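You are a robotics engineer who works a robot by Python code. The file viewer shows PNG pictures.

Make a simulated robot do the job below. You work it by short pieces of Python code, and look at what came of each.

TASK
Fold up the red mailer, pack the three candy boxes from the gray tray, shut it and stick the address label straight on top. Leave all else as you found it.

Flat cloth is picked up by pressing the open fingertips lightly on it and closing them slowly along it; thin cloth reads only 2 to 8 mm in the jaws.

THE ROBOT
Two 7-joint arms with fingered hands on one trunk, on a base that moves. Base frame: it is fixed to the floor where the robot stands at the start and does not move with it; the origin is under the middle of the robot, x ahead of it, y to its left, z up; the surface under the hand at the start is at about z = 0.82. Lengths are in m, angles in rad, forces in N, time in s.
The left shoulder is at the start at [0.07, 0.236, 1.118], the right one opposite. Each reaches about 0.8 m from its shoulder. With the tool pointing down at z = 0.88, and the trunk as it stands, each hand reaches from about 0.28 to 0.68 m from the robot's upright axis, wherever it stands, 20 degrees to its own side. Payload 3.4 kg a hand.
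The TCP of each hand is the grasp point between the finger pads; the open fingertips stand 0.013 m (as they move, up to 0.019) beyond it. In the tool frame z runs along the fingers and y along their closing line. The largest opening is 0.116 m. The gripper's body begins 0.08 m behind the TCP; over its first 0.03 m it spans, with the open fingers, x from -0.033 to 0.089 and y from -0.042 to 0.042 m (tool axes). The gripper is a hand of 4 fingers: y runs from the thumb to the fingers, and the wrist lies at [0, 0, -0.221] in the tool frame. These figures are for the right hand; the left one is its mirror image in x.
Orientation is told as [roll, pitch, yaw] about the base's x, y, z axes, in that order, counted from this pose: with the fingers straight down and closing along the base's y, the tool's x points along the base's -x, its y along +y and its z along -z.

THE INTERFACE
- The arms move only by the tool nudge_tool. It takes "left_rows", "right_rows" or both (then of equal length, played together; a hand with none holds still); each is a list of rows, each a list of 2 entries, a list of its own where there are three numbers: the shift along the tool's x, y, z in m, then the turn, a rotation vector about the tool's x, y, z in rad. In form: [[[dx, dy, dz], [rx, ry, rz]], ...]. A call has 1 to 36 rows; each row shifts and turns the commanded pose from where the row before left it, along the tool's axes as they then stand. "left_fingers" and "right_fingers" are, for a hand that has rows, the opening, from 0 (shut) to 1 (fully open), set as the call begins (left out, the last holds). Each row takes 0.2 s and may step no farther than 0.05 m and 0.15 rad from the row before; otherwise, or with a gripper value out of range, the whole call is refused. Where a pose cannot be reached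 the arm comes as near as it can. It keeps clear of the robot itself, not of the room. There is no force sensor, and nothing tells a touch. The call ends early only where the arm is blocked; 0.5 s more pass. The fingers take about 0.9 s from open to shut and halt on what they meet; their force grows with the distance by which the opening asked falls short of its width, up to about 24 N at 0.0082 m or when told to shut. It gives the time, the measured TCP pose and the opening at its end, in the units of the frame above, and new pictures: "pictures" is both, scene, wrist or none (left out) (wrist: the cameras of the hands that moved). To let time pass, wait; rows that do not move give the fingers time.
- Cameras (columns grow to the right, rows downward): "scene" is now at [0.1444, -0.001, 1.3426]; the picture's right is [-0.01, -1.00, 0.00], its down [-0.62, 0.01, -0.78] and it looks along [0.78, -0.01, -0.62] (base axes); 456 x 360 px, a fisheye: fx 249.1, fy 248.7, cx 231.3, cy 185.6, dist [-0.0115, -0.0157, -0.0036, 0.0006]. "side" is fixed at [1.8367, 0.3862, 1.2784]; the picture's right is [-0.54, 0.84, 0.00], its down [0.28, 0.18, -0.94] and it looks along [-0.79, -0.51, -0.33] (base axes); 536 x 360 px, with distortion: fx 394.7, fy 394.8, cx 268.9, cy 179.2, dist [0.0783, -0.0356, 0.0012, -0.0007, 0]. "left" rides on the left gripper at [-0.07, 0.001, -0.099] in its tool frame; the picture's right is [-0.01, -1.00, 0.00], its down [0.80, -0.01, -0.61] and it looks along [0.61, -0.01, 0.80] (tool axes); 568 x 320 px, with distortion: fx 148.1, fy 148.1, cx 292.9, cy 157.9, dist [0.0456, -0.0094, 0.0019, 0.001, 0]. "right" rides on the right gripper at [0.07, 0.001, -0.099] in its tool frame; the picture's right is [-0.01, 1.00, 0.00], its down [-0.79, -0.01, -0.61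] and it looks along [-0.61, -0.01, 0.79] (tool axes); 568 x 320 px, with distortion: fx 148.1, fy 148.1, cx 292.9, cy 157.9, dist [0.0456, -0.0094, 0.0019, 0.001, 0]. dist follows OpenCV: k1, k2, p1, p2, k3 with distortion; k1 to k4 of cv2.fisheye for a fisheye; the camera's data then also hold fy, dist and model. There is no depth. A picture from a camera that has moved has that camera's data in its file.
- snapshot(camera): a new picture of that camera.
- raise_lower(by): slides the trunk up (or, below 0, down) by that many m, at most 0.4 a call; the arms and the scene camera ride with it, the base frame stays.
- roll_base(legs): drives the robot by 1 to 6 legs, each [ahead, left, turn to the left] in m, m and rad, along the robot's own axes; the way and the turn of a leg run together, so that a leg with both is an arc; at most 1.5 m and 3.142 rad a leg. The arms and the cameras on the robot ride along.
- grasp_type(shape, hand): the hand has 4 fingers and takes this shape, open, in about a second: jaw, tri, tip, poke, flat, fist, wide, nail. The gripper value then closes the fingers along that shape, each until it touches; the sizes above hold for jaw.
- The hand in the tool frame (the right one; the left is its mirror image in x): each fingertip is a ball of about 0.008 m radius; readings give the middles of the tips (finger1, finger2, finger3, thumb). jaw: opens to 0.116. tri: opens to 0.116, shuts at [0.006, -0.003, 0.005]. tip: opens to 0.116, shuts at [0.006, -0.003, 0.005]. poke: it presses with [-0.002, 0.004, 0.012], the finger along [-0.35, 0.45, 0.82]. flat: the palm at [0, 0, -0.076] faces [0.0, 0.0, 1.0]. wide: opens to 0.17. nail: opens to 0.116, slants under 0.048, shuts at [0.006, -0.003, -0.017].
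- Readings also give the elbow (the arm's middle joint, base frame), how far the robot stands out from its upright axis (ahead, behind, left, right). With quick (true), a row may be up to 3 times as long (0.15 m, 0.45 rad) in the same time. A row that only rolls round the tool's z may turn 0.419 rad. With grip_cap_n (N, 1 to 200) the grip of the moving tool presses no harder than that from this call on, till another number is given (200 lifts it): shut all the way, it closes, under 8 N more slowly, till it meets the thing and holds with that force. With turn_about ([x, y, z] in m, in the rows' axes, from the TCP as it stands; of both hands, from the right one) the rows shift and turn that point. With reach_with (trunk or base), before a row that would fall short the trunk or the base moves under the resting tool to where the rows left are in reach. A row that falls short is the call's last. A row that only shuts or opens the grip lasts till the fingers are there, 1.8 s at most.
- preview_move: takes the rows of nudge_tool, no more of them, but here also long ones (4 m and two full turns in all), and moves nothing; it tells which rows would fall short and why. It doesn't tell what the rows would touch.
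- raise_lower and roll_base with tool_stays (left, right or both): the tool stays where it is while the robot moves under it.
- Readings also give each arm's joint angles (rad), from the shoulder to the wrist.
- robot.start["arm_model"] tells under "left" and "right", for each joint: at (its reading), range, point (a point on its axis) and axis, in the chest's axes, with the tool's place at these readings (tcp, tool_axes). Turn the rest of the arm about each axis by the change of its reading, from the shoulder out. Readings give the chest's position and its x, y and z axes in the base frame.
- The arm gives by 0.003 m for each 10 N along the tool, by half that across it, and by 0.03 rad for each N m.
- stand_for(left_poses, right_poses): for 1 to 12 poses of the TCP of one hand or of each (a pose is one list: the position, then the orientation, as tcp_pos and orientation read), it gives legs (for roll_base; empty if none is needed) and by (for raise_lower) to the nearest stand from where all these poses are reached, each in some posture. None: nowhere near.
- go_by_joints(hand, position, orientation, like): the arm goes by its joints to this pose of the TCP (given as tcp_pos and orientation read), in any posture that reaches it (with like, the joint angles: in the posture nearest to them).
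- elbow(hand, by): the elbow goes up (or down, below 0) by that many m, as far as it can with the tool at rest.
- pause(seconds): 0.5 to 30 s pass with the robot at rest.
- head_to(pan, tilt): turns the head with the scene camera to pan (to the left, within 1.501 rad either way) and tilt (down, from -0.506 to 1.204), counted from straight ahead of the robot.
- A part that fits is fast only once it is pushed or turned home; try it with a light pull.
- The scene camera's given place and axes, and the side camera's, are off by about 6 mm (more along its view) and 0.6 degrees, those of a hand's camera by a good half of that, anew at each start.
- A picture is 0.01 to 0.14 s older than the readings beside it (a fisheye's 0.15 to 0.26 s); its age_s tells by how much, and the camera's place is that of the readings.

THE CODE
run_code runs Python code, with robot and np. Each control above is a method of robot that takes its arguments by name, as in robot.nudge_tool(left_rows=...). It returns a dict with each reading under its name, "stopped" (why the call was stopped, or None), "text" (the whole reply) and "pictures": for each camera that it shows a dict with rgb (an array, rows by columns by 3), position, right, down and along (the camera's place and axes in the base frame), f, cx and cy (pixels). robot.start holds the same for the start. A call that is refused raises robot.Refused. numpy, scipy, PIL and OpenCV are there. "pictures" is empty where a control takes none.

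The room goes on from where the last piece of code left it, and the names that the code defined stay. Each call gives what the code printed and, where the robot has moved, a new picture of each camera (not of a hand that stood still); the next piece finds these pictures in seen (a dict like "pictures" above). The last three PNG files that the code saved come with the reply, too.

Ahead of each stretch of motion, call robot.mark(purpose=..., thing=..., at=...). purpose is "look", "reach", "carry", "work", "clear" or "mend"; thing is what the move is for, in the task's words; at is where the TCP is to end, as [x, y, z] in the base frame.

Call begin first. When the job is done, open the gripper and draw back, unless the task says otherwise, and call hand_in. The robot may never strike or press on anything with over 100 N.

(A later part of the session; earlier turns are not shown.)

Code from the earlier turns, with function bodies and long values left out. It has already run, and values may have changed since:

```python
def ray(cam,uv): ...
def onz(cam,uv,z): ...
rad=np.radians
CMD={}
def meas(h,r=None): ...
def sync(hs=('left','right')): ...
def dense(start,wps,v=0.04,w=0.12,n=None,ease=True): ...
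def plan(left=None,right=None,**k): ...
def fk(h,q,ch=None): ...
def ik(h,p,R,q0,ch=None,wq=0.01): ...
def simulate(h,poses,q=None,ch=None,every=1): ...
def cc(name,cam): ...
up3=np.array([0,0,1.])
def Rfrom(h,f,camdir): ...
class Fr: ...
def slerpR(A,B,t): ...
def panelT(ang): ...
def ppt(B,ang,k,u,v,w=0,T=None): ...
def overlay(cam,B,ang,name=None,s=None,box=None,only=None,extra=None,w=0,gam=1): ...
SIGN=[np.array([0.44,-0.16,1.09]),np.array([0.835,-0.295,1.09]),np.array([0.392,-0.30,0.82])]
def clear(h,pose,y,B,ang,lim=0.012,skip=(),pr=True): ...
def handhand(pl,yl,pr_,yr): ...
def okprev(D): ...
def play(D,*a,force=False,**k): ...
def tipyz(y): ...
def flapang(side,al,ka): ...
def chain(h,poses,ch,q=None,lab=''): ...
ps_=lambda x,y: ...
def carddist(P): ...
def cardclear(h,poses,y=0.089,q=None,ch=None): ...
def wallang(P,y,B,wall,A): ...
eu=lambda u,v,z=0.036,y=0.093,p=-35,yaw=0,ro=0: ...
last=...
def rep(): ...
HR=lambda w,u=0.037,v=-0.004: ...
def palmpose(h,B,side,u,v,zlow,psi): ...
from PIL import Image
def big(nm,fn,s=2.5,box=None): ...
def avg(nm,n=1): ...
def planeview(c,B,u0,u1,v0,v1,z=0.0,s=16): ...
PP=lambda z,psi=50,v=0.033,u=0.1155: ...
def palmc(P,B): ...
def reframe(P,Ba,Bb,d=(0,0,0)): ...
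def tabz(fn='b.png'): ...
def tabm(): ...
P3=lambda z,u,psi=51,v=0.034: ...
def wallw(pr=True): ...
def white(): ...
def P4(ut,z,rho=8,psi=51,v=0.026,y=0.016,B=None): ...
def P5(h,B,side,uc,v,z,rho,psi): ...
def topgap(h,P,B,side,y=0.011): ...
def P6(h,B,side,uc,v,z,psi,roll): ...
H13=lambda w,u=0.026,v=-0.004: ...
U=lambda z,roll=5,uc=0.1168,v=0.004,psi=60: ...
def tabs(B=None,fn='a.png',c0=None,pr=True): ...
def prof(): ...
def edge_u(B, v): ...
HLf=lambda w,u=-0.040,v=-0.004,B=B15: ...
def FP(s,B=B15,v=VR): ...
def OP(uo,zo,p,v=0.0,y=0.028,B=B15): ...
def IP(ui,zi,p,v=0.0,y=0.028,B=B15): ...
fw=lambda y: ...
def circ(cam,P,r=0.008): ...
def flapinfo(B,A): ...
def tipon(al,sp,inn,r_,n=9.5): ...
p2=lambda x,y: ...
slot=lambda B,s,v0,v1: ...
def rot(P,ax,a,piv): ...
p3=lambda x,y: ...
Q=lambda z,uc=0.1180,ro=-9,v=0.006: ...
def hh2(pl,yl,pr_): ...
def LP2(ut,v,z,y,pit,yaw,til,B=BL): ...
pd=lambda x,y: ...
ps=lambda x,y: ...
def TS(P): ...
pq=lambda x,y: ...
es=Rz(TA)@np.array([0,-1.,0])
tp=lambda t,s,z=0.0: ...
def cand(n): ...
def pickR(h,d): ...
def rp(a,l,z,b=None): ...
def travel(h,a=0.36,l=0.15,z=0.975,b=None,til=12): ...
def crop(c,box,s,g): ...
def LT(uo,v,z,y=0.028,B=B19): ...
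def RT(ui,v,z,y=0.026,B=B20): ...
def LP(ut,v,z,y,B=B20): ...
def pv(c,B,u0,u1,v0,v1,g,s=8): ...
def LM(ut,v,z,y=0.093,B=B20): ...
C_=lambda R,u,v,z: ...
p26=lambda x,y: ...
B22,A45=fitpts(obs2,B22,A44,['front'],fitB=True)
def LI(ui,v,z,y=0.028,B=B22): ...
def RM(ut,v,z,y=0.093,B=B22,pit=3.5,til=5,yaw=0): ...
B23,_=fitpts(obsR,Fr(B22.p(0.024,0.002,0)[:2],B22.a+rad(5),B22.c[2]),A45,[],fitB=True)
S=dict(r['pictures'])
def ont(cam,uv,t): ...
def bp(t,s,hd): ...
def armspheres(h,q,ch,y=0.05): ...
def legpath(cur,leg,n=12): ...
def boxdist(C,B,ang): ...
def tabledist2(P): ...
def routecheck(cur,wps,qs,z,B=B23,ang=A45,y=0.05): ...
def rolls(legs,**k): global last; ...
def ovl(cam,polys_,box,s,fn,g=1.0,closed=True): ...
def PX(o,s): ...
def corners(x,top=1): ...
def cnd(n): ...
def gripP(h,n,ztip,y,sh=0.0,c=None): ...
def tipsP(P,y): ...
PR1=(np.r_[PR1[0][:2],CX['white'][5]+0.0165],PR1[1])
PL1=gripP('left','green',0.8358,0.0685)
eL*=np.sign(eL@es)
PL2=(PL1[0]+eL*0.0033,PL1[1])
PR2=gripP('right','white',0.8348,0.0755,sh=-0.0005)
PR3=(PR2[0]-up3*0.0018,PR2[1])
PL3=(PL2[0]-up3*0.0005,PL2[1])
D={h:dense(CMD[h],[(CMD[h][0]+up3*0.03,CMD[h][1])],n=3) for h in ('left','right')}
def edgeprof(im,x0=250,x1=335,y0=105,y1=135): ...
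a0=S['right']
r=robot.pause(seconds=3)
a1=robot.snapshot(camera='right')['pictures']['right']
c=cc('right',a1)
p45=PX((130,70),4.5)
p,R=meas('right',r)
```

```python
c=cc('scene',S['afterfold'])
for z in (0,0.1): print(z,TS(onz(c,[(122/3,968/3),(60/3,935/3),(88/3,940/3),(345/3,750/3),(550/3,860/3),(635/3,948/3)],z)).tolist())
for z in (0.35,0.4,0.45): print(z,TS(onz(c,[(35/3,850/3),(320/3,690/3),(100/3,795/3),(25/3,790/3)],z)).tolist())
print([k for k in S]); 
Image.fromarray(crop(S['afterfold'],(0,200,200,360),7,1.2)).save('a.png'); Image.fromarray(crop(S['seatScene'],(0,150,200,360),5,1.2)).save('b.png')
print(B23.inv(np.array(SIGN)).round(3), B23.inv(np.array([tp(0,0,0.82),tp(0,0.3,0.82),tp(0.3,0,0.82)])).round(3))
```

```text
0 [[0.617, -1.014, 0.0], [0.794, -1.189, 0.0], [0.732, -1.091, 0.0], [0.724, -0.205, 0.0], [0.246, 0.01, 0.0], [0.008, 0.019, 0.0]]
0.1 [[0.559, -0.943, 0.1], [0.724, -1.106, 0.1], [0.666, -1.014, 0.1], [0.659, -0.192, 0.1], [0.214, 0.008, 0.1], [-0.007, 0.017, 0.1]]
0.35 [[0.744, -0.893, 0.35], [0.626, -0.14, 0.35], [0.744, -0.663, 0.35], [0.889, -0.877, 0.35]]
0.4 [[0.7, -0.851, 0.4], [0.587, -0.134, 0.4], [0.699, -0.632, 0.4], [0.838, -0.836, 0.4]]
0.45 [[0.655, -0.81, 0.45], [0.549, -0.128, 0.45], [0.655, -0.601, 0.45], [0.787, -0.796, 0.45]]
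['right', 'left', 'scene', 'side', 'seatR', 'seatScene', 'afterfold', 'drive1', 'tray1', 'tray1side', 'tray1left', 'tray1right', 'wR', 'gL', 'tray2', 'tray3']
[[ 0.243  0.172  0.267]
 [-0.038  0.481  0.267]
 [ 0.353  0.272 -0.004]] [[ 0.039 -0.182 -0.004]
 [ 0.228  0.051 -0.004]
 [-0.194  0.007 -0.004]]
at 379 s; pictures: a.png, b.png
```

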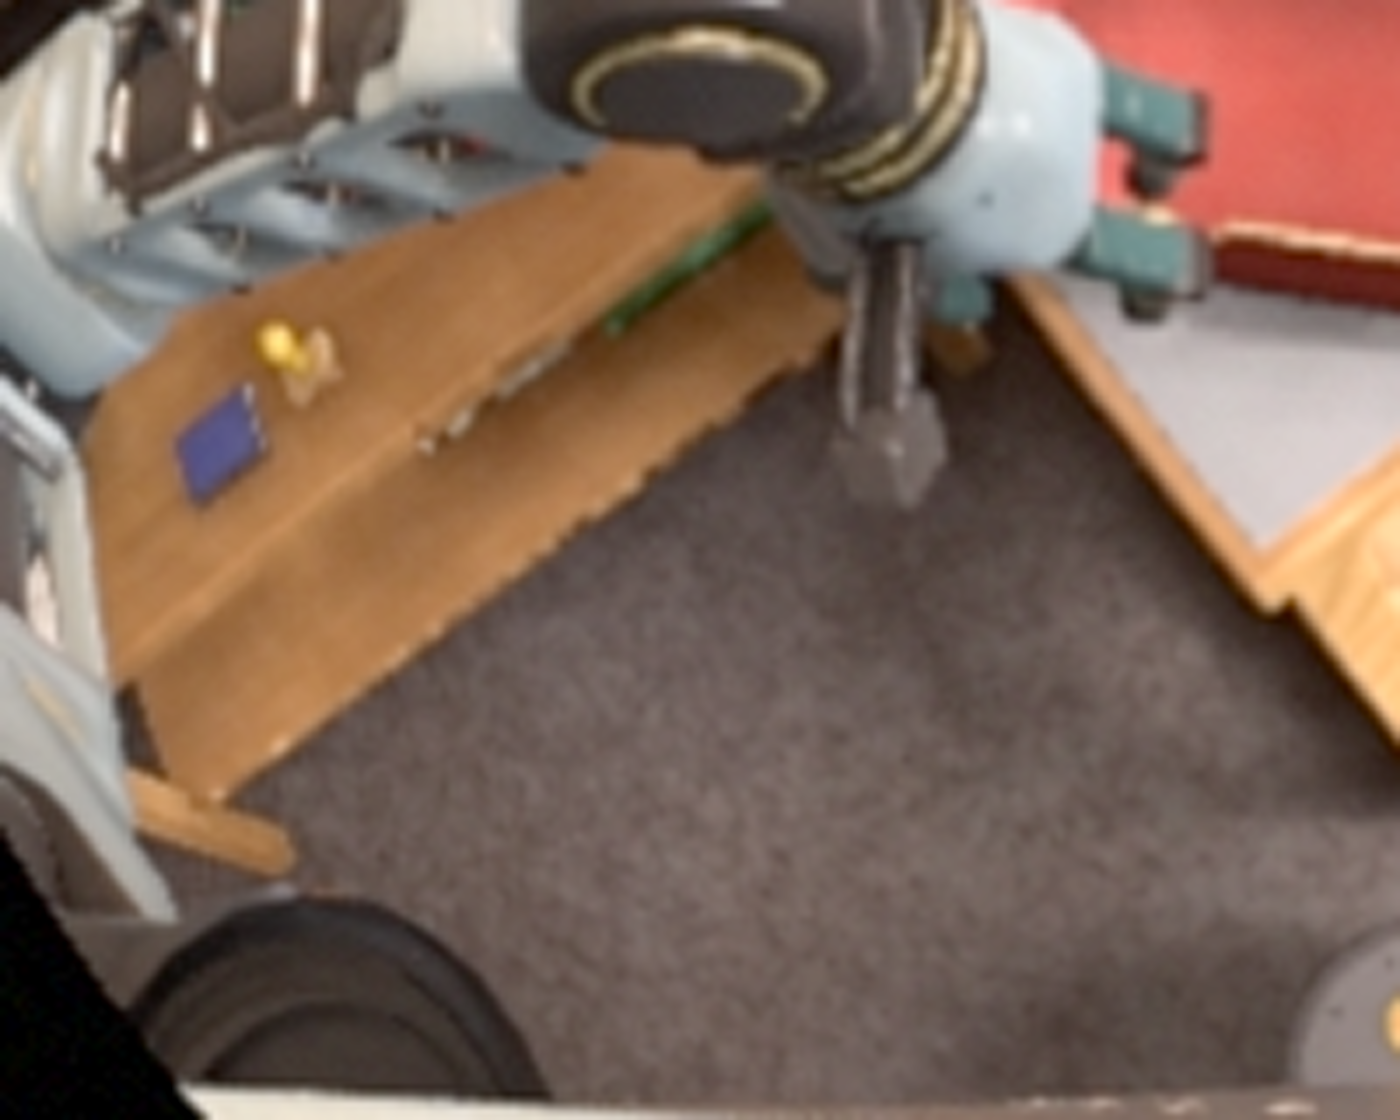

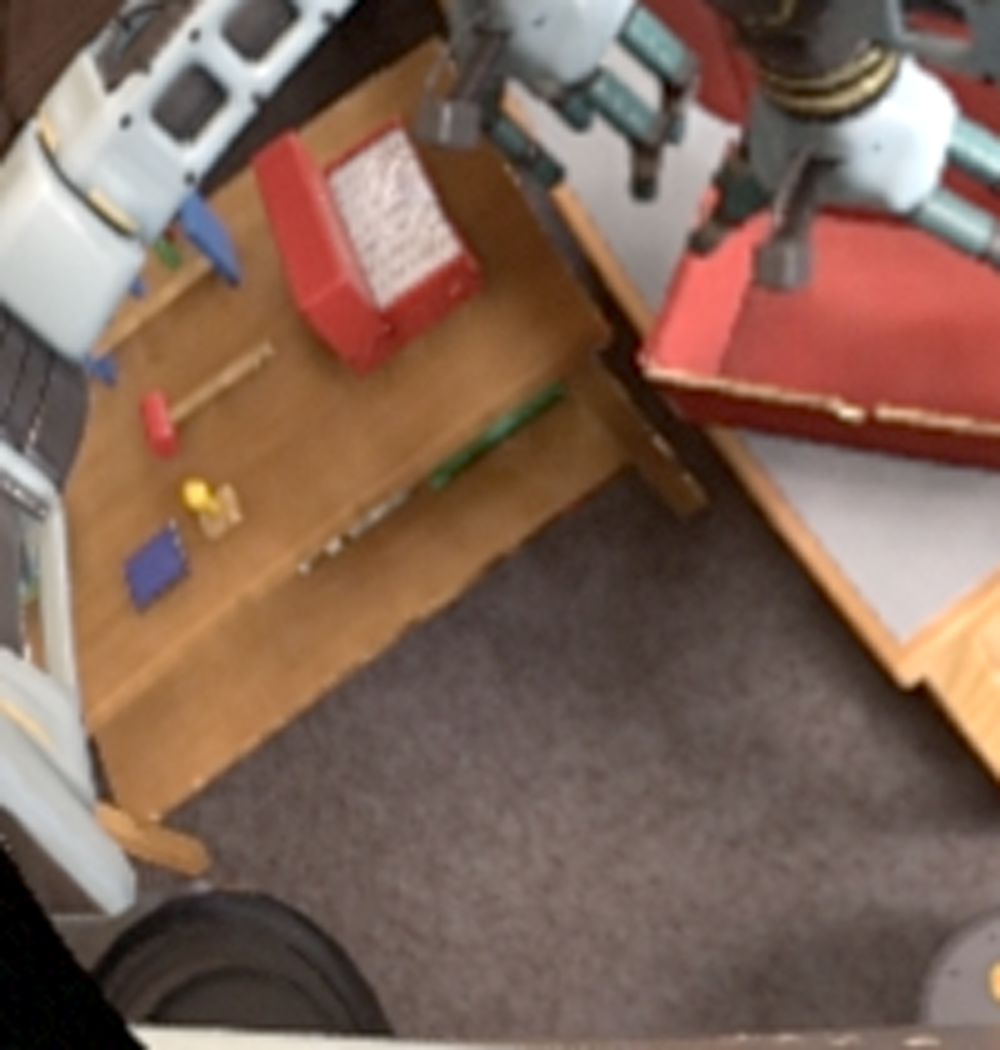

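```python
sync()
TL=travel('left',0.39,0.14,0.975,til=0); TR=travel('right',0.39,0.14,0.975,til=0)
def via(h,T,f,z): return (np.r_[(CMD[h][0]*(1-f)+T[0]*f)[:2],z],slerpR(CMD[h][1],T[1],f))
D=plan(left=[via('left',TL,0.22,0.94),TL],right=[via('right',TR,0.22,0.94),TR],v=0.028,w=0.1)
print(len(D['left']),[TS(p[0]).tolist() for p in D['right']])
qs={h:simulate(h,D[h],every=30) for h in D}
bF=(*B23.p(0,-0.49,0)[:2],B23.a+np.pi/2); print(np.round(bF,3),TS(B23.p(0,-0.49,0)))
WP=[bp(0.60,1.19,rad(72)),bp(0.02,1.20,rad(60)),bp(-0.46,0.72,rad(-5)),bp(-0.47,0.05,rad(-25)),bp(-0.20,-0.33,rad(-58))]
legs=routecheck(last['robot x, y, heading'],WP+[bF],qs,1.214,y=0.076)
r=play(D,pictures='both'); S.update(r['pictures']); S['labR']=S['right']; S['labS']=S['scene']; S['labL']=S['left']
print(r['right_fingertips'])
Image.fromarray(crop(S['right'],(0,0,568,320),2.7,1.1)).save('a.png')
```

```text
10 [[1.016, 0.446, 0.879], [1.017, 0.457, 0.907], [1.019, 0.472, 0.929], [1.021, 0.488, 0.943], [1.023, 0.507, 0.952], [1.026, 0.53, 0.96], [1.03, 0.556, 0.967], [1.033, 0.584, 0.972], [1.037, 0.616, 0.975], [1.039, 0.633, 0.975]]
0 [ 1.168 -0.327  0.884] q [ 1.17  0.18 -1.16  0.93  1.06 -1.58 -0.63] elb [ 0.957 -0.547  1.115] wr [ 1.168 -0.327  1.105] e 0.0000 0.000
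9 [ 1.083 -0.508  0.975] q [ 1.01  0.75 -1.03  2.12  1.29 -1.89 -0.35] elb [ 0.802 -0.584  1.108] wr [ 1.083 -0.508  1.196] e 0.0000 0.000
0 [ 1.369 -0.37   0.879] q [ 1.23  0.3  -1.34  1.04  1.23 -1.51 -1.15] elb [ 1.497 -0.645  1.128] wr [ 1.368 -0.37   1.1  ] e 0.0000 0.000
9 [ 1.359 -0.558  0.975] q [ 1.19  0.8  -1.21  2.12  1.38 -1.77 -0.32] elb [ 1.608 -0.725  1.141] wr [ 1.359 -0.558  1.196] e 0.0000 0.000
[ 0.334  0.538 -1.068] [-0.164 -0.264  0.824]
[-0.19  0.29 -0.13] card, box, table, min t arms, min t base [0.152 0.557 0.046 0.175 0.318]
[-0.15  0.56 -0.21] card, box, table, min t arms, min t base [ 0.179  0.458  0.174 -0.331 -0.282]
[-0.09  0.71 -1.13] card, box, table, min t arms, min t base [ 0.121  0.222  0.16  -0.482 -0.722]
[-0.07  0.67 -0.35] card, box, table, min t arms, min t base [ 0.123  0.101  0.207 -0.525 -0.756]
[ 0.03  0.47 -0.58] card, box, table, min t arms, min t base [ 0.2    0.096  0.141 -0.522 -0.743]
[ 0.07 -0.02 -0.06] card, box, table, min t arms, min t base [ 0.253  0.078  0.078 -0.387 -0.526]
left [ 1.0853 -0.5078  0.9735] rpy [-3.000e-03 -1.000e-03 -1.749e+00] err mm [ 1.9 -0.2 -1.5] rad [-0.     0.003  0.002] w 0.1221 q [1.145, 0.796, -1.178, 2.131, 1.358, -1.791, -0.314] elb [0.7952, -0.5801, 1.136]
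right [ 1.3593 -0.5573  0.9748] rpy [0.003 0.    1.39 ] err mm [ 0.4  0.3 -0.2] rad [ 0.001  0.003 -0.001] w 0.1394 q [1.203, 0.81, -1.236, 2.129, 1.388, -1.751, -0.311] elb [1.61, -0.7288, 1.1433]
t 381.3 stopped None base [1.1514, -0.9163, 1.391] chest [1.1526, -0.9127, 1.2132]
[[0.0191, 0.0754, -0.0016], [-0.0187, 0.0746, -0.0009], [-0.0193, -0.0759, -0.0022], [0.0192, -0.0765, -0.002]]
at 381 s; pictures: scene, right, left, side, a.png
```

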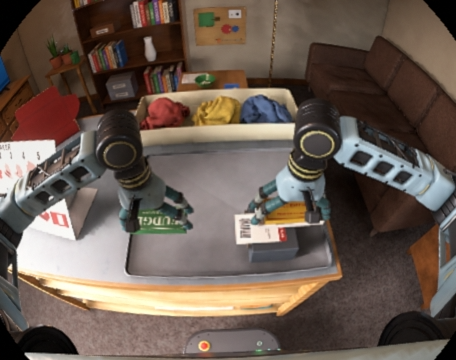

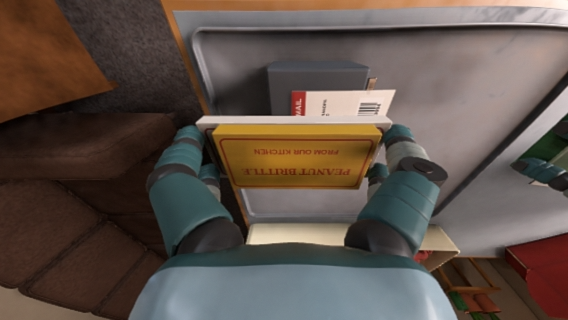

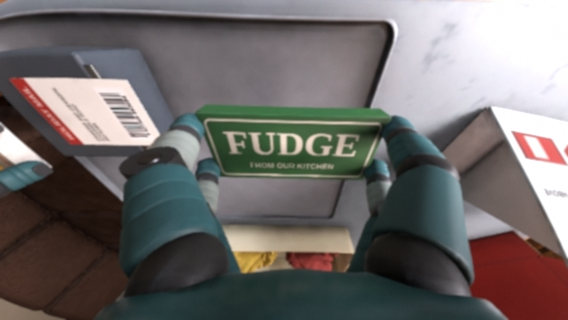

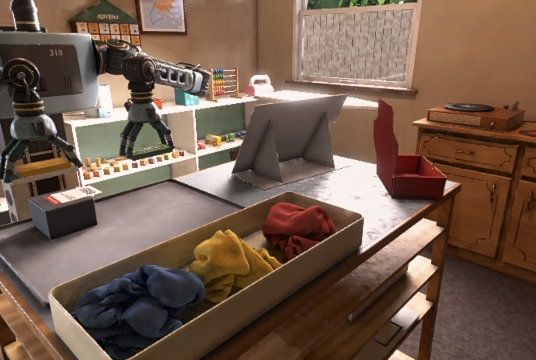

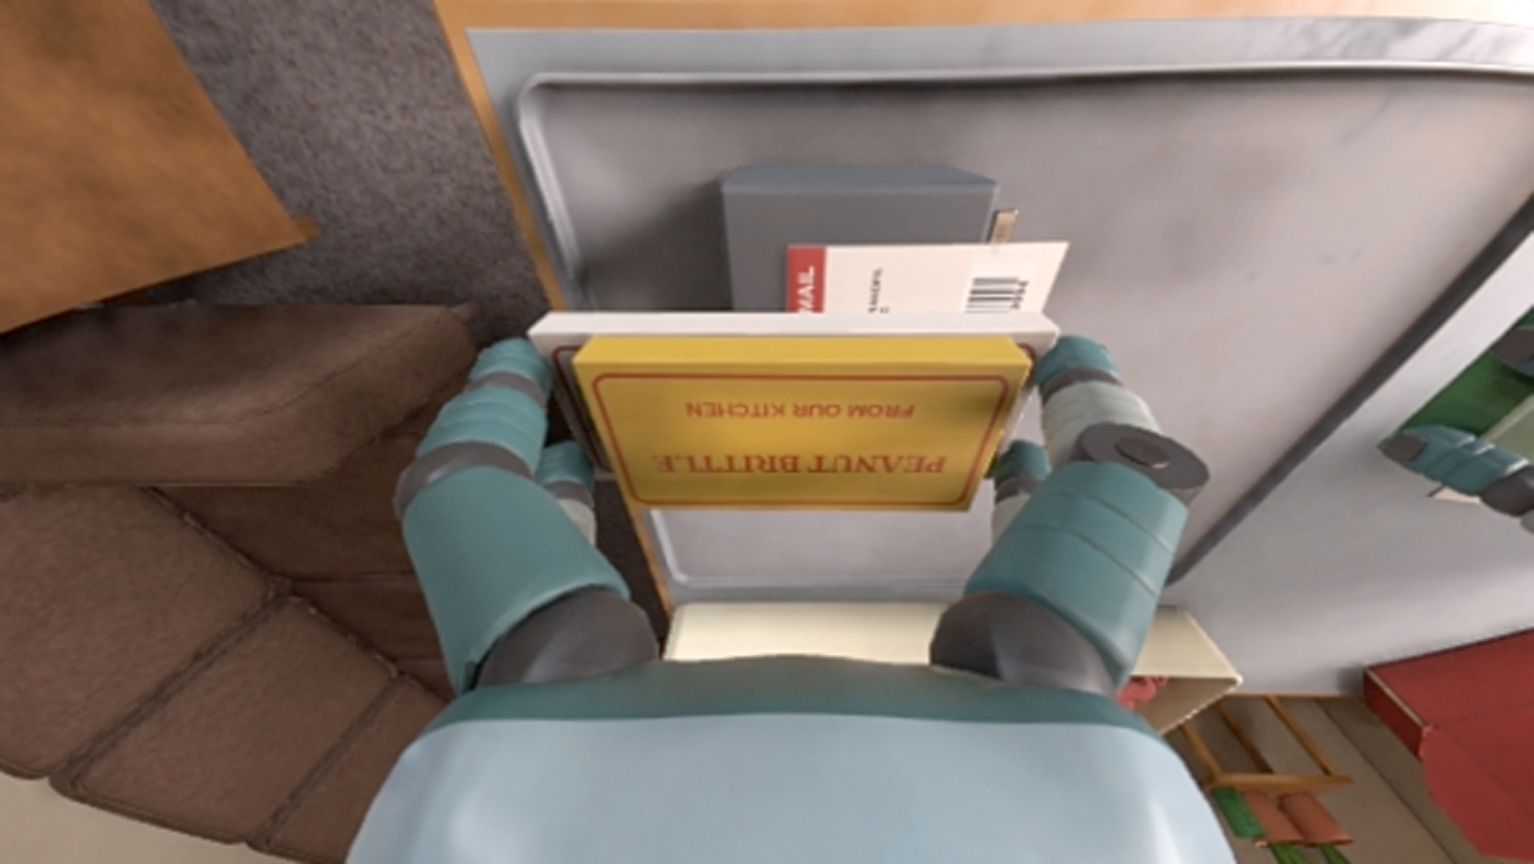

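```python
qs={h:np.array(last[h+'_joint angles']) for h in ('left','right')}
WP=[bp(0.60,1.19,rad(72)),bp(0.02,1.20,rad(60)),bp(-0.46,0.72,rad(-5)),bp(-0.47,0.06,rad(-22)),bF]
legs=routecheck(last['robot x, y, heading'],WP,qs,1.214,y=0.076)
r=rolls(legs); S['pack0']=r['pictures']['scene']; print(r['right_fingertips'],r['left_fingertips'])
for c in ['left','right','side']: S['pack0'+c]=robot.snapshot(camera=c)['pictures'][c]
sync(); print(B23.inv(np.r_[last['robot x, y, heading'][:2],0.8235]))
overlay(cc('scene',S['pack0']),B23,A45,'a.png'); overlay(cc('right',S['pack0right']),B23,A45,'b.png',box=(200,0,568,320));overlay(cc('left',S['pack0left']),B23,A45,'c.png',box=(0,0,368,320));
```

```text
[-0.19  0.29 -0.13] card, box, table, min t arms, min t base [0.153 0.555 0.046 0.167 0.318]
[-0.15  0.56 -0.21] card, box, table, min t arms, min t base [ 0.18   0.461  0.174 -0.339 -0.282]
[-0.09  0.71 -1.13] card, box, table, min t arms, min t base [ 0.124  0.224  0.16  -0.482 -0.722]
[-0.05  0.66 -0.3 ] card, box, table, min t arms, min t base [ 0.124  0.103  0.211 -0.511 -0.752]
[ 0.09  0.44 -0.68] card, box, table, min t arms, min t base [ 0.191  0.075  0.076 -0.509 -0.733]
left [0.6415 0.2537 0.9751] rpy [ 1.000e-03 -2.000e-03  2.079e+00] err mm [-2.4 -2.3  0.1] rad [0.001 0.002 0.   ] w 0.1221 q [1.147, 0.796, -1.178, 2.129, 1.36, -1.791, -0.318] elb [0.8197, 0.4955, 1.1345]
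right [0.3992 0.1189 0.9759] rpy [ 0.002  0.    -1.067] err mm [-0.  -0.9  0.9] rad [ 0.001 -0.002 -0.004] w 0.1394 q [1.203, 0.81, -1.236, 2.129, 1.388, -1.751, -0.309] elb [0.0947, 0.0894, 1.142]
t 396.3 stopped None base [0.3319, 0.5287, -1.063] chest [0.3331, 0.5239, 1.2133]
t,s [-0.164 -0.255  0.   ] hd -60.905413622406506
[[0.0188, 0.075, -0.0009], [-0.0187, 0.0746, -0.0009], [-0.0193, -0.0759, -0.0022], [0.0192, -0.0765, -0.002]] [[-0.0191, 0.0686, 0.0028], [0.0192, 0.0696, 0.0032], [0.0194, -0.0679, 0.0044], [-0.018, -0.0681, 0.004]]
[ 0.00576705 -0.48301646  0.        ]
a.png box (133, 96, 300, 255) s 6.289
b.png box (200, 0, 568, 320) s 3.125
c.png box (0, 0, 368, 320) s 3.125
at 396 s; pictures: scene, right, left, side, a.png, b.png, c.png
```

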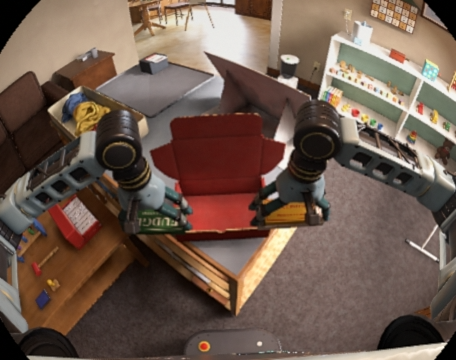

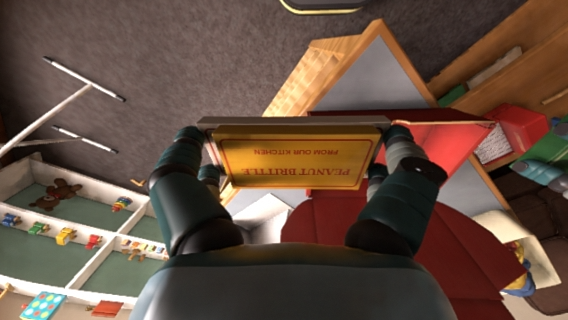

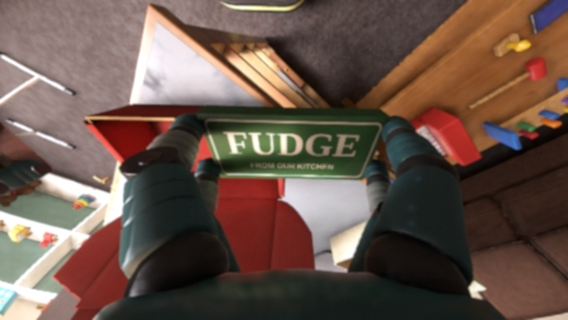

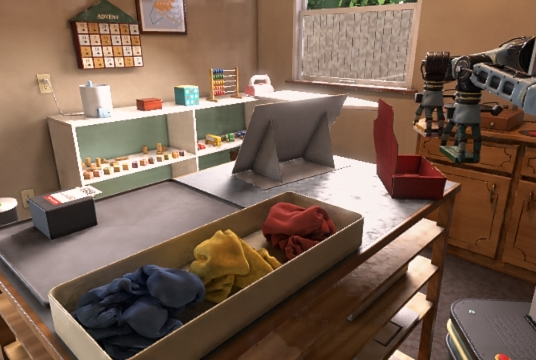

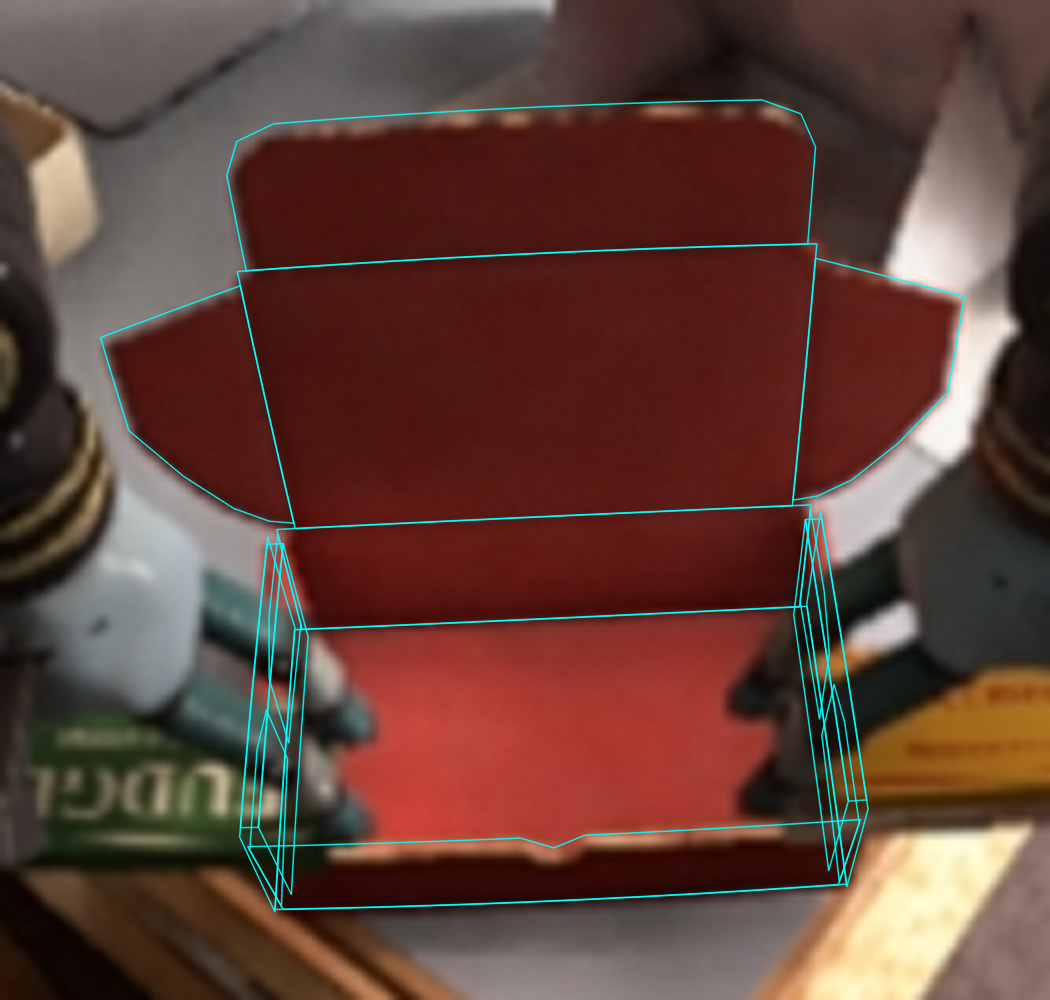

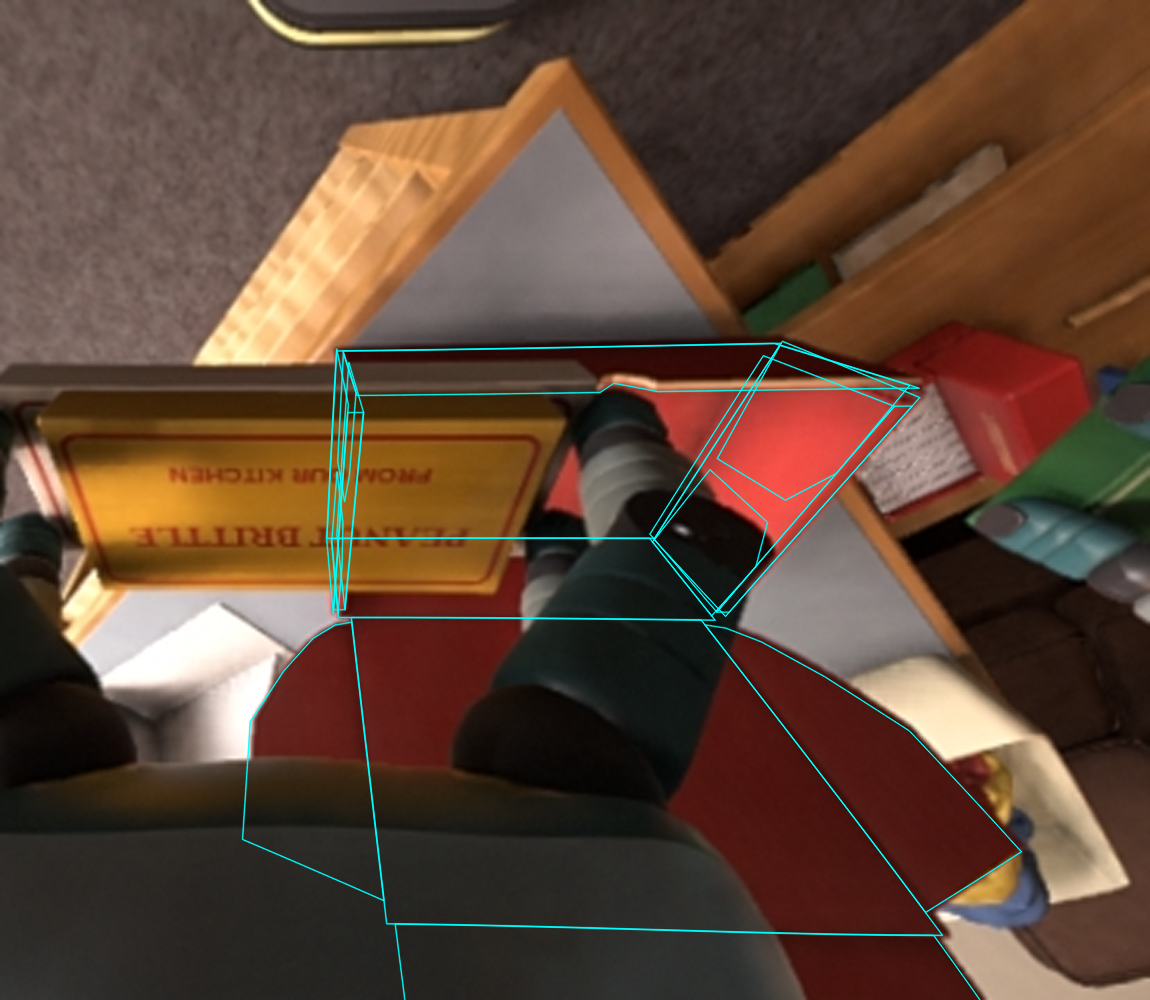

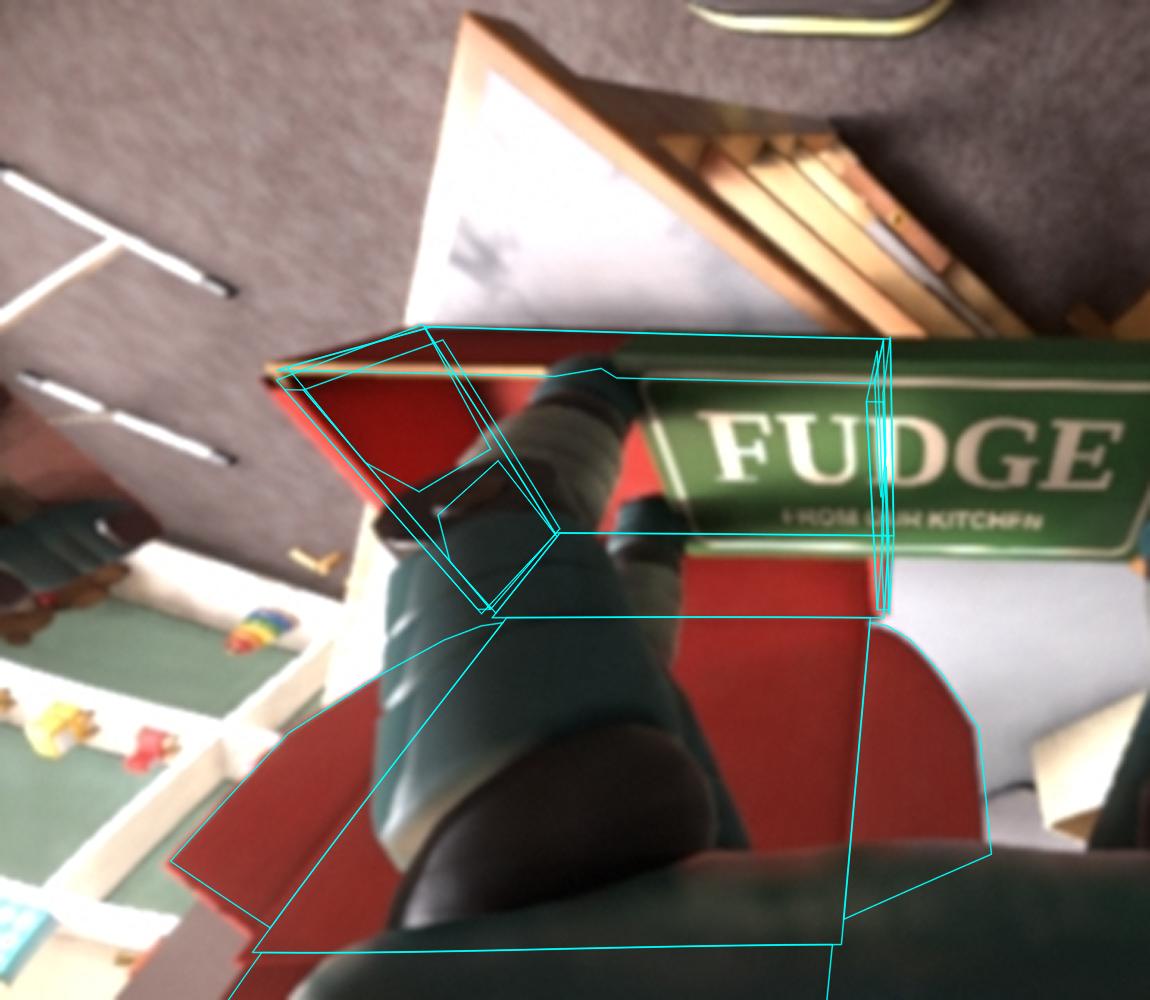

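```python
B24=Fr(B23.p(0.002,-0.0015,0)[:2],B23.a,B23.c[2])
def AN(phi=94.5,psi=0,th=0,psiL=None,base=None):
    a=dict(base or A45); a['lid']=180-a['back']-phi; a['dR']=psi; a['dL']=psi if psiL is None else psiL; a['tuck']=th; return a
def BM(B): return np.stack([B.u,B.v,up3],1)
def panpose(h,B,ang,k,uv,f,cam,y=0.0095,back=0.0,w=0):
    T=panelT(ang); M=BM(B)@T[k][0]; R=Rfrom(h,M@np.r_[f,0],M@np.r_[cam,0])
    return (ppt(B,ang,k,uv[0],uv[1],w,T)-R[:,2]*(tipyz(y)+back),R)
def flapP(h,ang,B=B24,d0=33,l0=108,be=18,back=0.0,w=0):
    s=1 if h=='right' else -1; b=rad(be)
    return panpose(h,B,ang,'dR' if s>0 else 'dL',(s*(107.4+d0),139.6+l0),(-s*np.sin(b),-np.cos(b)),(s*np.cos(b),-np.sin(b)),back=back,w=w)
def tuckP(ang,B=B24,u0=87,e0=37.5,be=25,cs=1,back=0.0,w=0):
    b=rad(be); return panpose('right',B,ang,'tuck',(u0,279.8+e0),(-np.cos(b),-np.sin(b)),(-cs*np.sin(b),cs*np.cos(b)),back=back,w=w)
def packP(h,u,v,z,B=B24): return (B.p(u/1000,v/1000,z/1000),Rfrom(h,-up3,-B.v))
q={h:np.array(last[h+'_joint angles']) for h in ('left','right')}
def sim(h,poses,q0,tag='',ch=None,y=None,ang=None,B=B24):
    q=q0; worst=0; Q=[]
    for p,R in poses:
        q,e,er=ik(h,p,R,q,ch); worst=max(worst,e+er*0.1); Q.append(q)
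    pts=fk(h,q,ch)[2]; C,r_=armspheres(h,q,ch,y or 0.02); Q=np.array(Q)
    print(tag,h,'q',q.round(2),'maxstep',np.abs(np.diff(np.r_[[q0],Q],axis=0)).max().round(2),'worst %.4f'%worst,'elb',B.inv(pts[3]).round(2),'wr',B.inv(pts[5]).round(2),'card %.3f'%(carddist(C)-r_).min())
    return q
for h,v,z in (('left',-29,14.5),('right',33,10.5)):
    P=packP(h,0,v,z); q[h]=sim(h,dense(CMD[h],[packP(h,0,v,110),P]),q[h],'pack'); clear(h,P,0.085,B24,AN(),0.03)
    Ph=flapP(h,AN(),back=0.045); q[h]=sim(h,dense(P,[packP(h,0,v-10,110),Ph]),q[h],'hover'); clear(h,Ph,0.022,B24,AN(),0.03)
    path=[flapP(h,AN())]+[flapP(h,AN(94.5,p)) for p in np.linspace(0,95,12)]
    q[h]=sim(h,path,q[h],'fold'); clear(h,path[-1],0.0095,B24,AN(94.5,95),0.02,skip=('dR','dL'))
    path=[flapP(h,AN(p,95)) for p in np.linspace(94.5,38,9)]
    q[h]=sim(h,path,q[h],'lower'); clear(h,path[-1],0.0095,B24,AN(38,95),0.02,skip=('dR','dL'))
    q[h]=sim(h,dense(path[-1],[flapP(h,AN(38,95),back=0.04)]),q[h],'back')
for cs in (1,-1):
    P0=flapP('right',AN(38,95),back=0.04); P1=tuckP(AN(38,88),cs=cs,back=0.05)
    qq=sim('right',dense(P0,[P1]),q['right'],'side%d'%cs)
    path=[tuckP(AN(38+3*t/66,88,t),cs=cs) for t in np.linspace(0,66,9)]
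    qq=sim('right',path,qq,'roll%d'%cs); clear('right',path[-1],0.0095,B24,AN(41,88,66),0.02,skip=('tuck',))
```

```text
pack left q [ 1.08  0.24 -1.43  1.45  1.1  -1.53 -0.39] maxstep 0.16 worst 0.0000 elb [-0.27 -0.17  0.26] wr [ 0.   -0.03  0.24] card 0.238
   left floor: tipb+ 12, tipb- 12, tipc+ 12, tipc- 12 | front: tipc- 16, tipc+ 16, distc- 16, distc+ 16 | eBR: tipb+ 25, distb+ 27 | eFR: tipb+ 21, tipc+ 21, distc+ 23, distb+ 23 | oR: tipb+ 25, tipc+ 25, distc+ 27, distb+ 27 | iR: tipb+ 18, tipc+ 18, distc+ 20, distb+ 20 | eBL: tipb- 25, distb- 27 | eFL: tipb- 21, tipc- 21, distb- 23, distc- 23 | oL: tipb- 25, tipc- 25, distb- 27, distc- 27 | iL: tipb- 18, tipc- 18, distb- 20, distc- 20 | table: tipb+ 15, tipb- 15, tipc+ 15, tipc- 15
hover left q [ 1.39  0.52 -1.08  1.13  1.56 -1.75 -2.53] maxstep 0.23 worst 0.0000 elb [-0.35 -0.16  0.35] wr [-0.22  0.11  0.43] card 0.302
   left tuck: tipb+ 30, tipb- 30 | dL: tipb+ 29, tipb- 29, tipc+ 29, tipc- 29
fold left q [ 1.26  0.51 -1.16  1.66  1.09 -1.75 -0.47] maxstep 0.2 worst 0.0000 elb [-0.34 -0.17  0.32] wr [-0.1   0.    0.39] card 0.287
   left lid: tipb+ 4, distb+ 6, tipb- 8, distb- 12 | tuck: distb+ 9, proxb+ 12
lower left q [ 0.87  0.75 -1.73  2.27 -0.45 -1.6   0.21] maxstep 0.25 worst 0.0000 elb [-0.4  -0.25  0.24] wr [-0.1  -0.24  0.18] card 0.347
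   left lid: tipb+ 4, distb+ 6, tipb- 8, distb- 12 | tuck: distb+ 9, proxb+ 12 | eFL: tipc- 15, distc- 16 | oL: tipc- 13, distc- 14 | sL: tipc- 12, distc- 14 | iL: tipc- 12, distc- 14
back left q [ 0.84  0.76 -1.77  2.39 -0.51 -1.71  0.18] maxstep 0.12 worst 0.0000 elb [-0.4  -0.25  0.24] wr [-0.1  -0.28  0.2 ] card 0.376
pack right q [ 1.16  0.08 -1.45  1.06  1.17 -1.45 -0.59] maxstep 0.19 worst 0.0000 elb [ 0.23 -0.16  0.28] wr [-0.    0.03  0.23] card 0.187
   right floor: tipc+ 8, tipc- 8, tipb+ 8, tipb- 8 | back: tipb- 11, tipb+ 11, proxb+ 11, proxb- 11 | lid: wrist 9, proxb+ 11, proxb- 11, palm 12 | tuck: wrist 5, neck 21 | eBR: tipc- 21, tipb- 21, distc- 23, distb- 23 | eFR: tipc- 26, distc- 29 | oR: tipc- 25, tipb- 25, distc- 27, distb- 27 | iR: tipc- 18, tipb- 18, distc- 20, distb- 20 | eBL: tipb+ 21, tipc+ 21, distb+ 23, distc+ 23 | eFL: tipc+ 26, distc+ 29 | oL: tipb+ 25, tipc+ 25, distb+ 27, distc+ 27 | iL: tipb+ 18, tipc+ 18, distb+ 20, distc+ 20 | table: tipc+ 11, tipc- 11, tipb+ 11, tipb- 11
hover right q [ 1.41  0.52 -1.12  1.14  1.59 -1.73 -2.51] maxstep 0.2 worst 0.0000 elb [ 0.35 -0.16  0.36] wr [0.22 0.11 0.43] card 0.053
   right tuck: tipb+ 30, tipb- 30 | dR: tipb+ 29, tipb- 29, tipc+ 29, tipc- 29
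fold right q [ 1.3   0.5  -1.21  1.65  1.13 -1.72 -0.44] maxstep 0.2 worst 0.0000 elb [ 0.35 -0.16  0.33] wr [0.1  0.   0.39] card 0.143
   right lid: tipb+ 4, distb+ 6, tipb- 8, distb- 12 | tuck: distb+ 9, proxb+ 12
lower right q [ 0.95  0.7  -1.81  2.26 -0.41 -1.64  0.26] maxstep 0.24 worst 0.0000 elb [ 0.4  -0.23  0.25] wr [ 0.1  -0.24  0.18] card 0.245
   right lid: tipb+ 4, distb+ 6, tipb- 8, distb- 12 | tuck: distb+ 9, proxb+ 12 | eFR: tipc- 15, distc- 16 | oR: tipc- 13, distc- 14 | sR: tipc- 12, distc- 14 | iR: tipc- 12, distc- 14
back right q [ 0.93  0.7  -1.84  2.37 -0.47 -1.77  0.23] maxstep 0.12 worst 0.0000 elb [ 0.4  -0.23  0.24] wr [ 0.1  -0.28  0.2 ] card 0.284
side1 right q [ 0.29  1.5  -0.77  2.24  2.86 -0.44 -1.17] maxstep 0.92 worst 0.0255 elb [ 0.51 -0.38  0.36] wr [ 0.34 -0.15  0.25] card 0.226
roll1 right q [-0.18  0.71 -0.35  1.88  2.57 -0.77 -2.38] maxstep 0.35 worst 0.0000 elb [ 0.41 -0.42  0.17] wr [ 0.29 -0.15  0.1 ] card 0.254
   right front: proxc- 13, distc- 13 | lid: tipb- 13, tipb+ 13, distb- 17, distb+ 17 | eFR: proxc- 16, distc- 16 | dR: distb- -2, tipb- 9, proxb- 15, distc- 17 | oR: proxc- 13, distc- 14 | sR: distc- 14, proxc- 15 | iR: distc- 14, proxc- 16
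side-1 right q [ 1.99  1.43 -2.57  2.21 -2.86 -0.44  1.45] maxstep 0.44 worst 0.0126 elb [ 0.51 -0.35  0.39] wr [ 0.33 -0.15  0.23] card 0.226
roll-1 right q [ 1.04  1.11 -1.92  1.88 -2.35 -0.86 -0.25] maxstep 0.29 worst 0.0000 elb [ 0.47 -0.29  0.3 ] wr [ 0.29 -0.15  0.1 ] card 0.227
   right front: proxb+ 13, distb+ 13 | lid: tipc+ 13, tipc- 13, distc+ 17, distc- 17 | eFR: proxb+ 16, distb+ 16 | dR: distc+ -2, tipc+ 9, proxc+ 15, distb+ 17 | oR: proxb+ 13, distb+ 14 | sR: distb+ 14, proxb+ 15 | iR: distb+ 14, proxb+ 16
at 396 s; pictures: none, as the robot has not moved
```

```python
def packP(h,u,v,z,B=B24,til=0):
    f=-up3*np.cos(rad(til))+B.v*np.sin(rad(til)); return (B.p(u/1000,v/1000,z/1000),Rfrom(h,f,-B.v))
PLd=packP('left',0,-29,16.0)
PRw=(CMD['right'][0]+B24.u*0.05+B24.v*0.03,CMD['right'][1])
D=plan(left=[packP('left',-25,-38,128),packP('left',0,-29,92),packP('left',0,-29,40)],right=[PRw],v=0.032)
print(len(D['left']),[handhand(a,0.069,b,0.076)[0] for a,b in zip(D['left'],D['right'])])
print([B24.inv(p[0]).round(3).tolist() for p in D['left']])
print([min(list(clear('left',p,0.069,B24,AN(),0.04,pr=False).values())+[40]) for p in D['left']])
robot.mark(purpose='carry',thing='green candy box',at=PLd[0].tolist())
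r=play(D,pictures='both'); S.update(r['pictures'])
overlay(cc('left',S['left']),B24,AN(),'a.png',box=(0,0,568,320),gam=0.7);
```

```text
8 [0.103, 0.08, 0.06, 0.044, 0.031, 0.032, 0.053, 0.066]
[[-0.118, -0.082, 0.151], [-0.086, -0.066, 0.148], [-0.058, -0.053, 0.141], [-0.034, -0.042, 0.133], [-0.012, -0.033, 0.117], [0.0, -0.029, 0.088], [0.0, -0.029, 0.057], [0.0, -0.029, 0.04]]
[40, 40, 40, 40, 40, 24.1, 18.1, 16.8]
left [0.5526 0.1333 0.8607] rpy [-1.000e-03 -2.000e-03  2.079e+00] err mm [-0.9 -0.8 -2.8] rad [0.002 0.    0.005] w 0.1221 q [1.131, 0.262, -1.433, 1.501, 1.145, -1.559, -0.356] elb [0.7279, 0.3826, 1.0969]
right [0.3692 0.0691 0.9749] rpy [ 0.004  0.    -1.067] err mm [-0.7  0.6 -1. ] rad [ 0.001 -0.002  0.   ] w 0.1386 q [1.196, 0.923, -1.201, 2.053, 1.401, -1.726, -0.496] elb [0.0648, 0.097, 1.1495]
t 399.2 stopped None base [0.3319, 0.5287, -1.063] chest [0.3319, 0.5231, 1.2127]
a.png box (0, 0, 568, 320) s 2.641
at 399 s; pictures: scene, right, left, side, a.png
```

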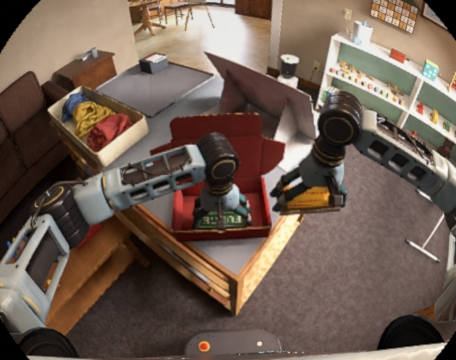

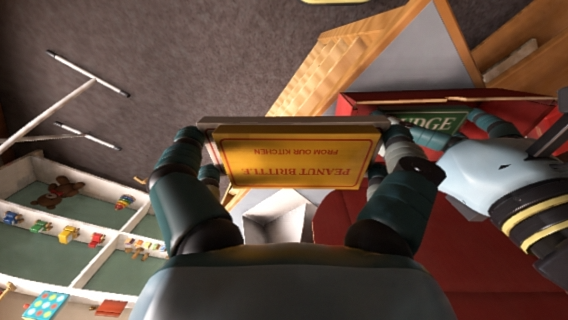

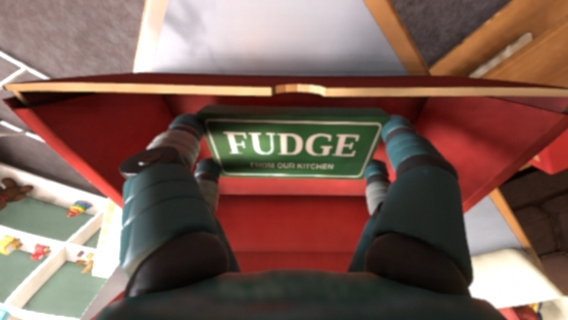

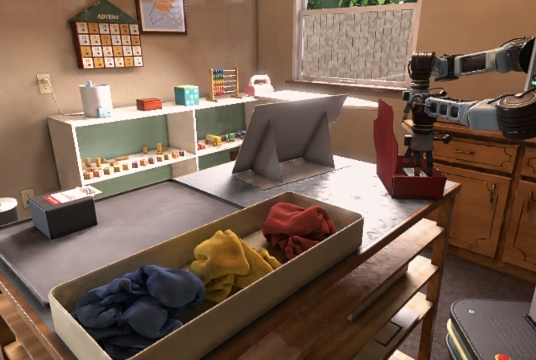

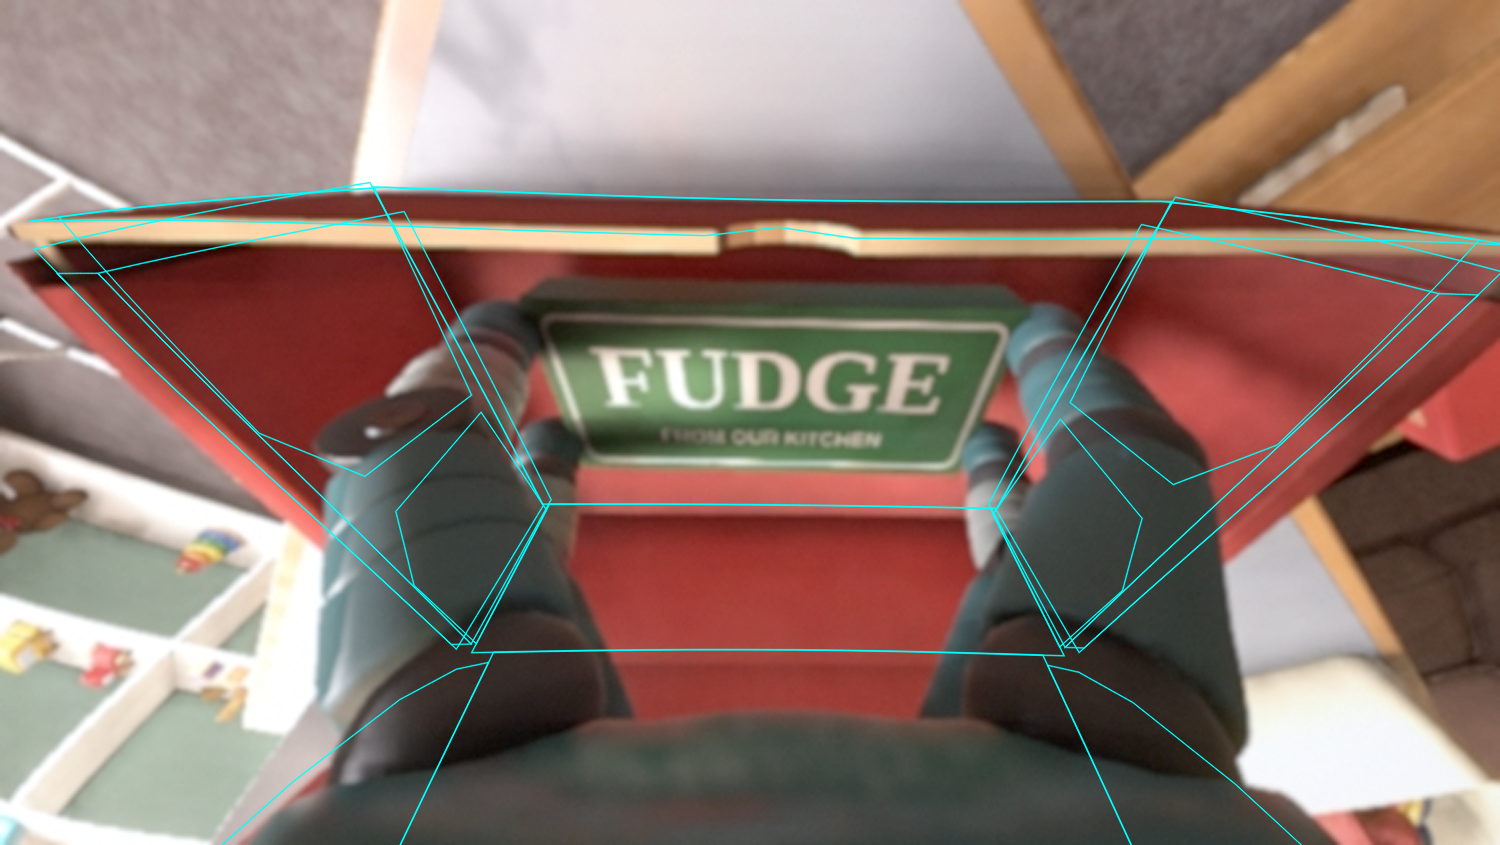

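```python
PLd=packP('left',0,-27.5,17.2)
r=play({'left':dense(CMD['left'],[PLd],n=3)}); print(B24.inv(meas('left')[0]).round(4))
robot.mark(purpose='clear',thing='green candy box',at=packP('left',-190,-20,170)[0].tolist())
Pup=packP('left',0,-27.5,105)
r=play({'left':[PLd,PLd]+dense(PLd,[Pup],n=4)},lf=fw(0.079),pictures='wrist'); S['g_in']=r['pictures']['left']
Hl=flapP('left',AN(),back=0.05)
midL=(B24.p(-0.15,-0.02,0.19),slerpR(Pup[1],Hl[1],0.45))
midL0=(B24.p(-0.05,-0.03,0.135),slerpR(Pup[1],Hl[1],0.1))
midL2=(B24.p(-0.19,0.04,0.25),slerpR(Pup[1],Hl[1],0.85))
DL=dense(Pup,[midL0,midL,midL2,Hl],v=0.04,w=0.135); n=len(DL); print(n)
DR=[CMD['right']]*3+dense(CMD['right'],[packP('right',60,-5,140,til=2),packP('right',0,28,100,til=4),packP('right',0,32,42,til=4)],n=n-3)
print([handhand(a,0.079 if i<3 else 0.03,b,0.076)[0] for i,(a,b) in enumerate(zip(DL,DR))])
print([min(list(clear('left',p,0.079 if i<3 else 0.03,B24,AN(),0.04,pr=False).values())+[40]) for i,p in enumerate(DL)])
print([min(list(clear('right',p,0.076,B24,AN(),0.04,pr=False).values())+[40]) for p in DR]); print([B24.inv(p[0]).round(3).tolist() for p in DR])
print(okprev({'left':DL,'right':DR}))
overlay(cc('left',S['g_in']),B24,AN(),'a.png',box=(0,0,568,320),gam=0.7);
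```

```text
left [0.5541 0.1315 0.8399] rpy [-1.000e-03 -2.000e-03  2.079e+00] err mm [-0.1 -1.3 -0.8] rad [0.002 0.    0.005] w 0.1221 q [1.112, 0.248, -1.47, 1.45, 1.129, -1.503, -0.374] elb [0.7231, 0.3848, 1.0918]
t 400.1 stopped None base [0.3319, 0.5287, -1.063] chest [0.3312, 0.5227, 1.2141]
[ 0.0007 -0.0264  0.0164]
left [0.5539 0.1311 0.9281] rpy [-1.000e-03 -2.000e-03  2.079e+00] err mm [-0.3 -1.7 -0.4] rad [0.002 0.    0.005] w 0.1395 q [1.222, 0.271, -1.36, 1.567, 1.23, -1.677, -0.325] elb [0.736, 0.3761, 1.1232]
t 403.0 stopped None base [0.3319, 0.5287, -1.063] chest [0.3312, 0.5228, 1.2141]
14
[0.048, 0.071, 0.094, 0.14, 0.141, 0.139, 0.136, 0.132, 0.127, 0.122, 0.116, 0.109, 0.096, 0.089]
[40, 40, 40, 40, 40, 40, 40, 40, 40, 40, 40, 40, 40, 35.5]
[40, 40, 40, 40, 40, 40, 40, 40, 40, 37.6, 25.2, 21.2, 16.8, 14.4]
[[0.192, -0.06, 0.152], [0.192, -0.06, 0.152], [0.192, -0.06, 0.152], [0.178, -0.055, 0.152], [0.15, -0.045, 0.151], [0.124, -0.035, 0.149], [0.098, -0.024, 0.146], [0.074, -0.012, 0.143], [0.051, 0.0, 0.138], [0.023, 0.015, 0.126], [0.003, 0.026, 0.108], [-0.001, 0.029, 0.087], [-0.0, 0.031, 0.059], [0.0, 0.032, 0.042]]
True
a.png box (0, 0, 568, 320) s 2.641
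at 403 s; pictures: scene, left, side, a.png
```

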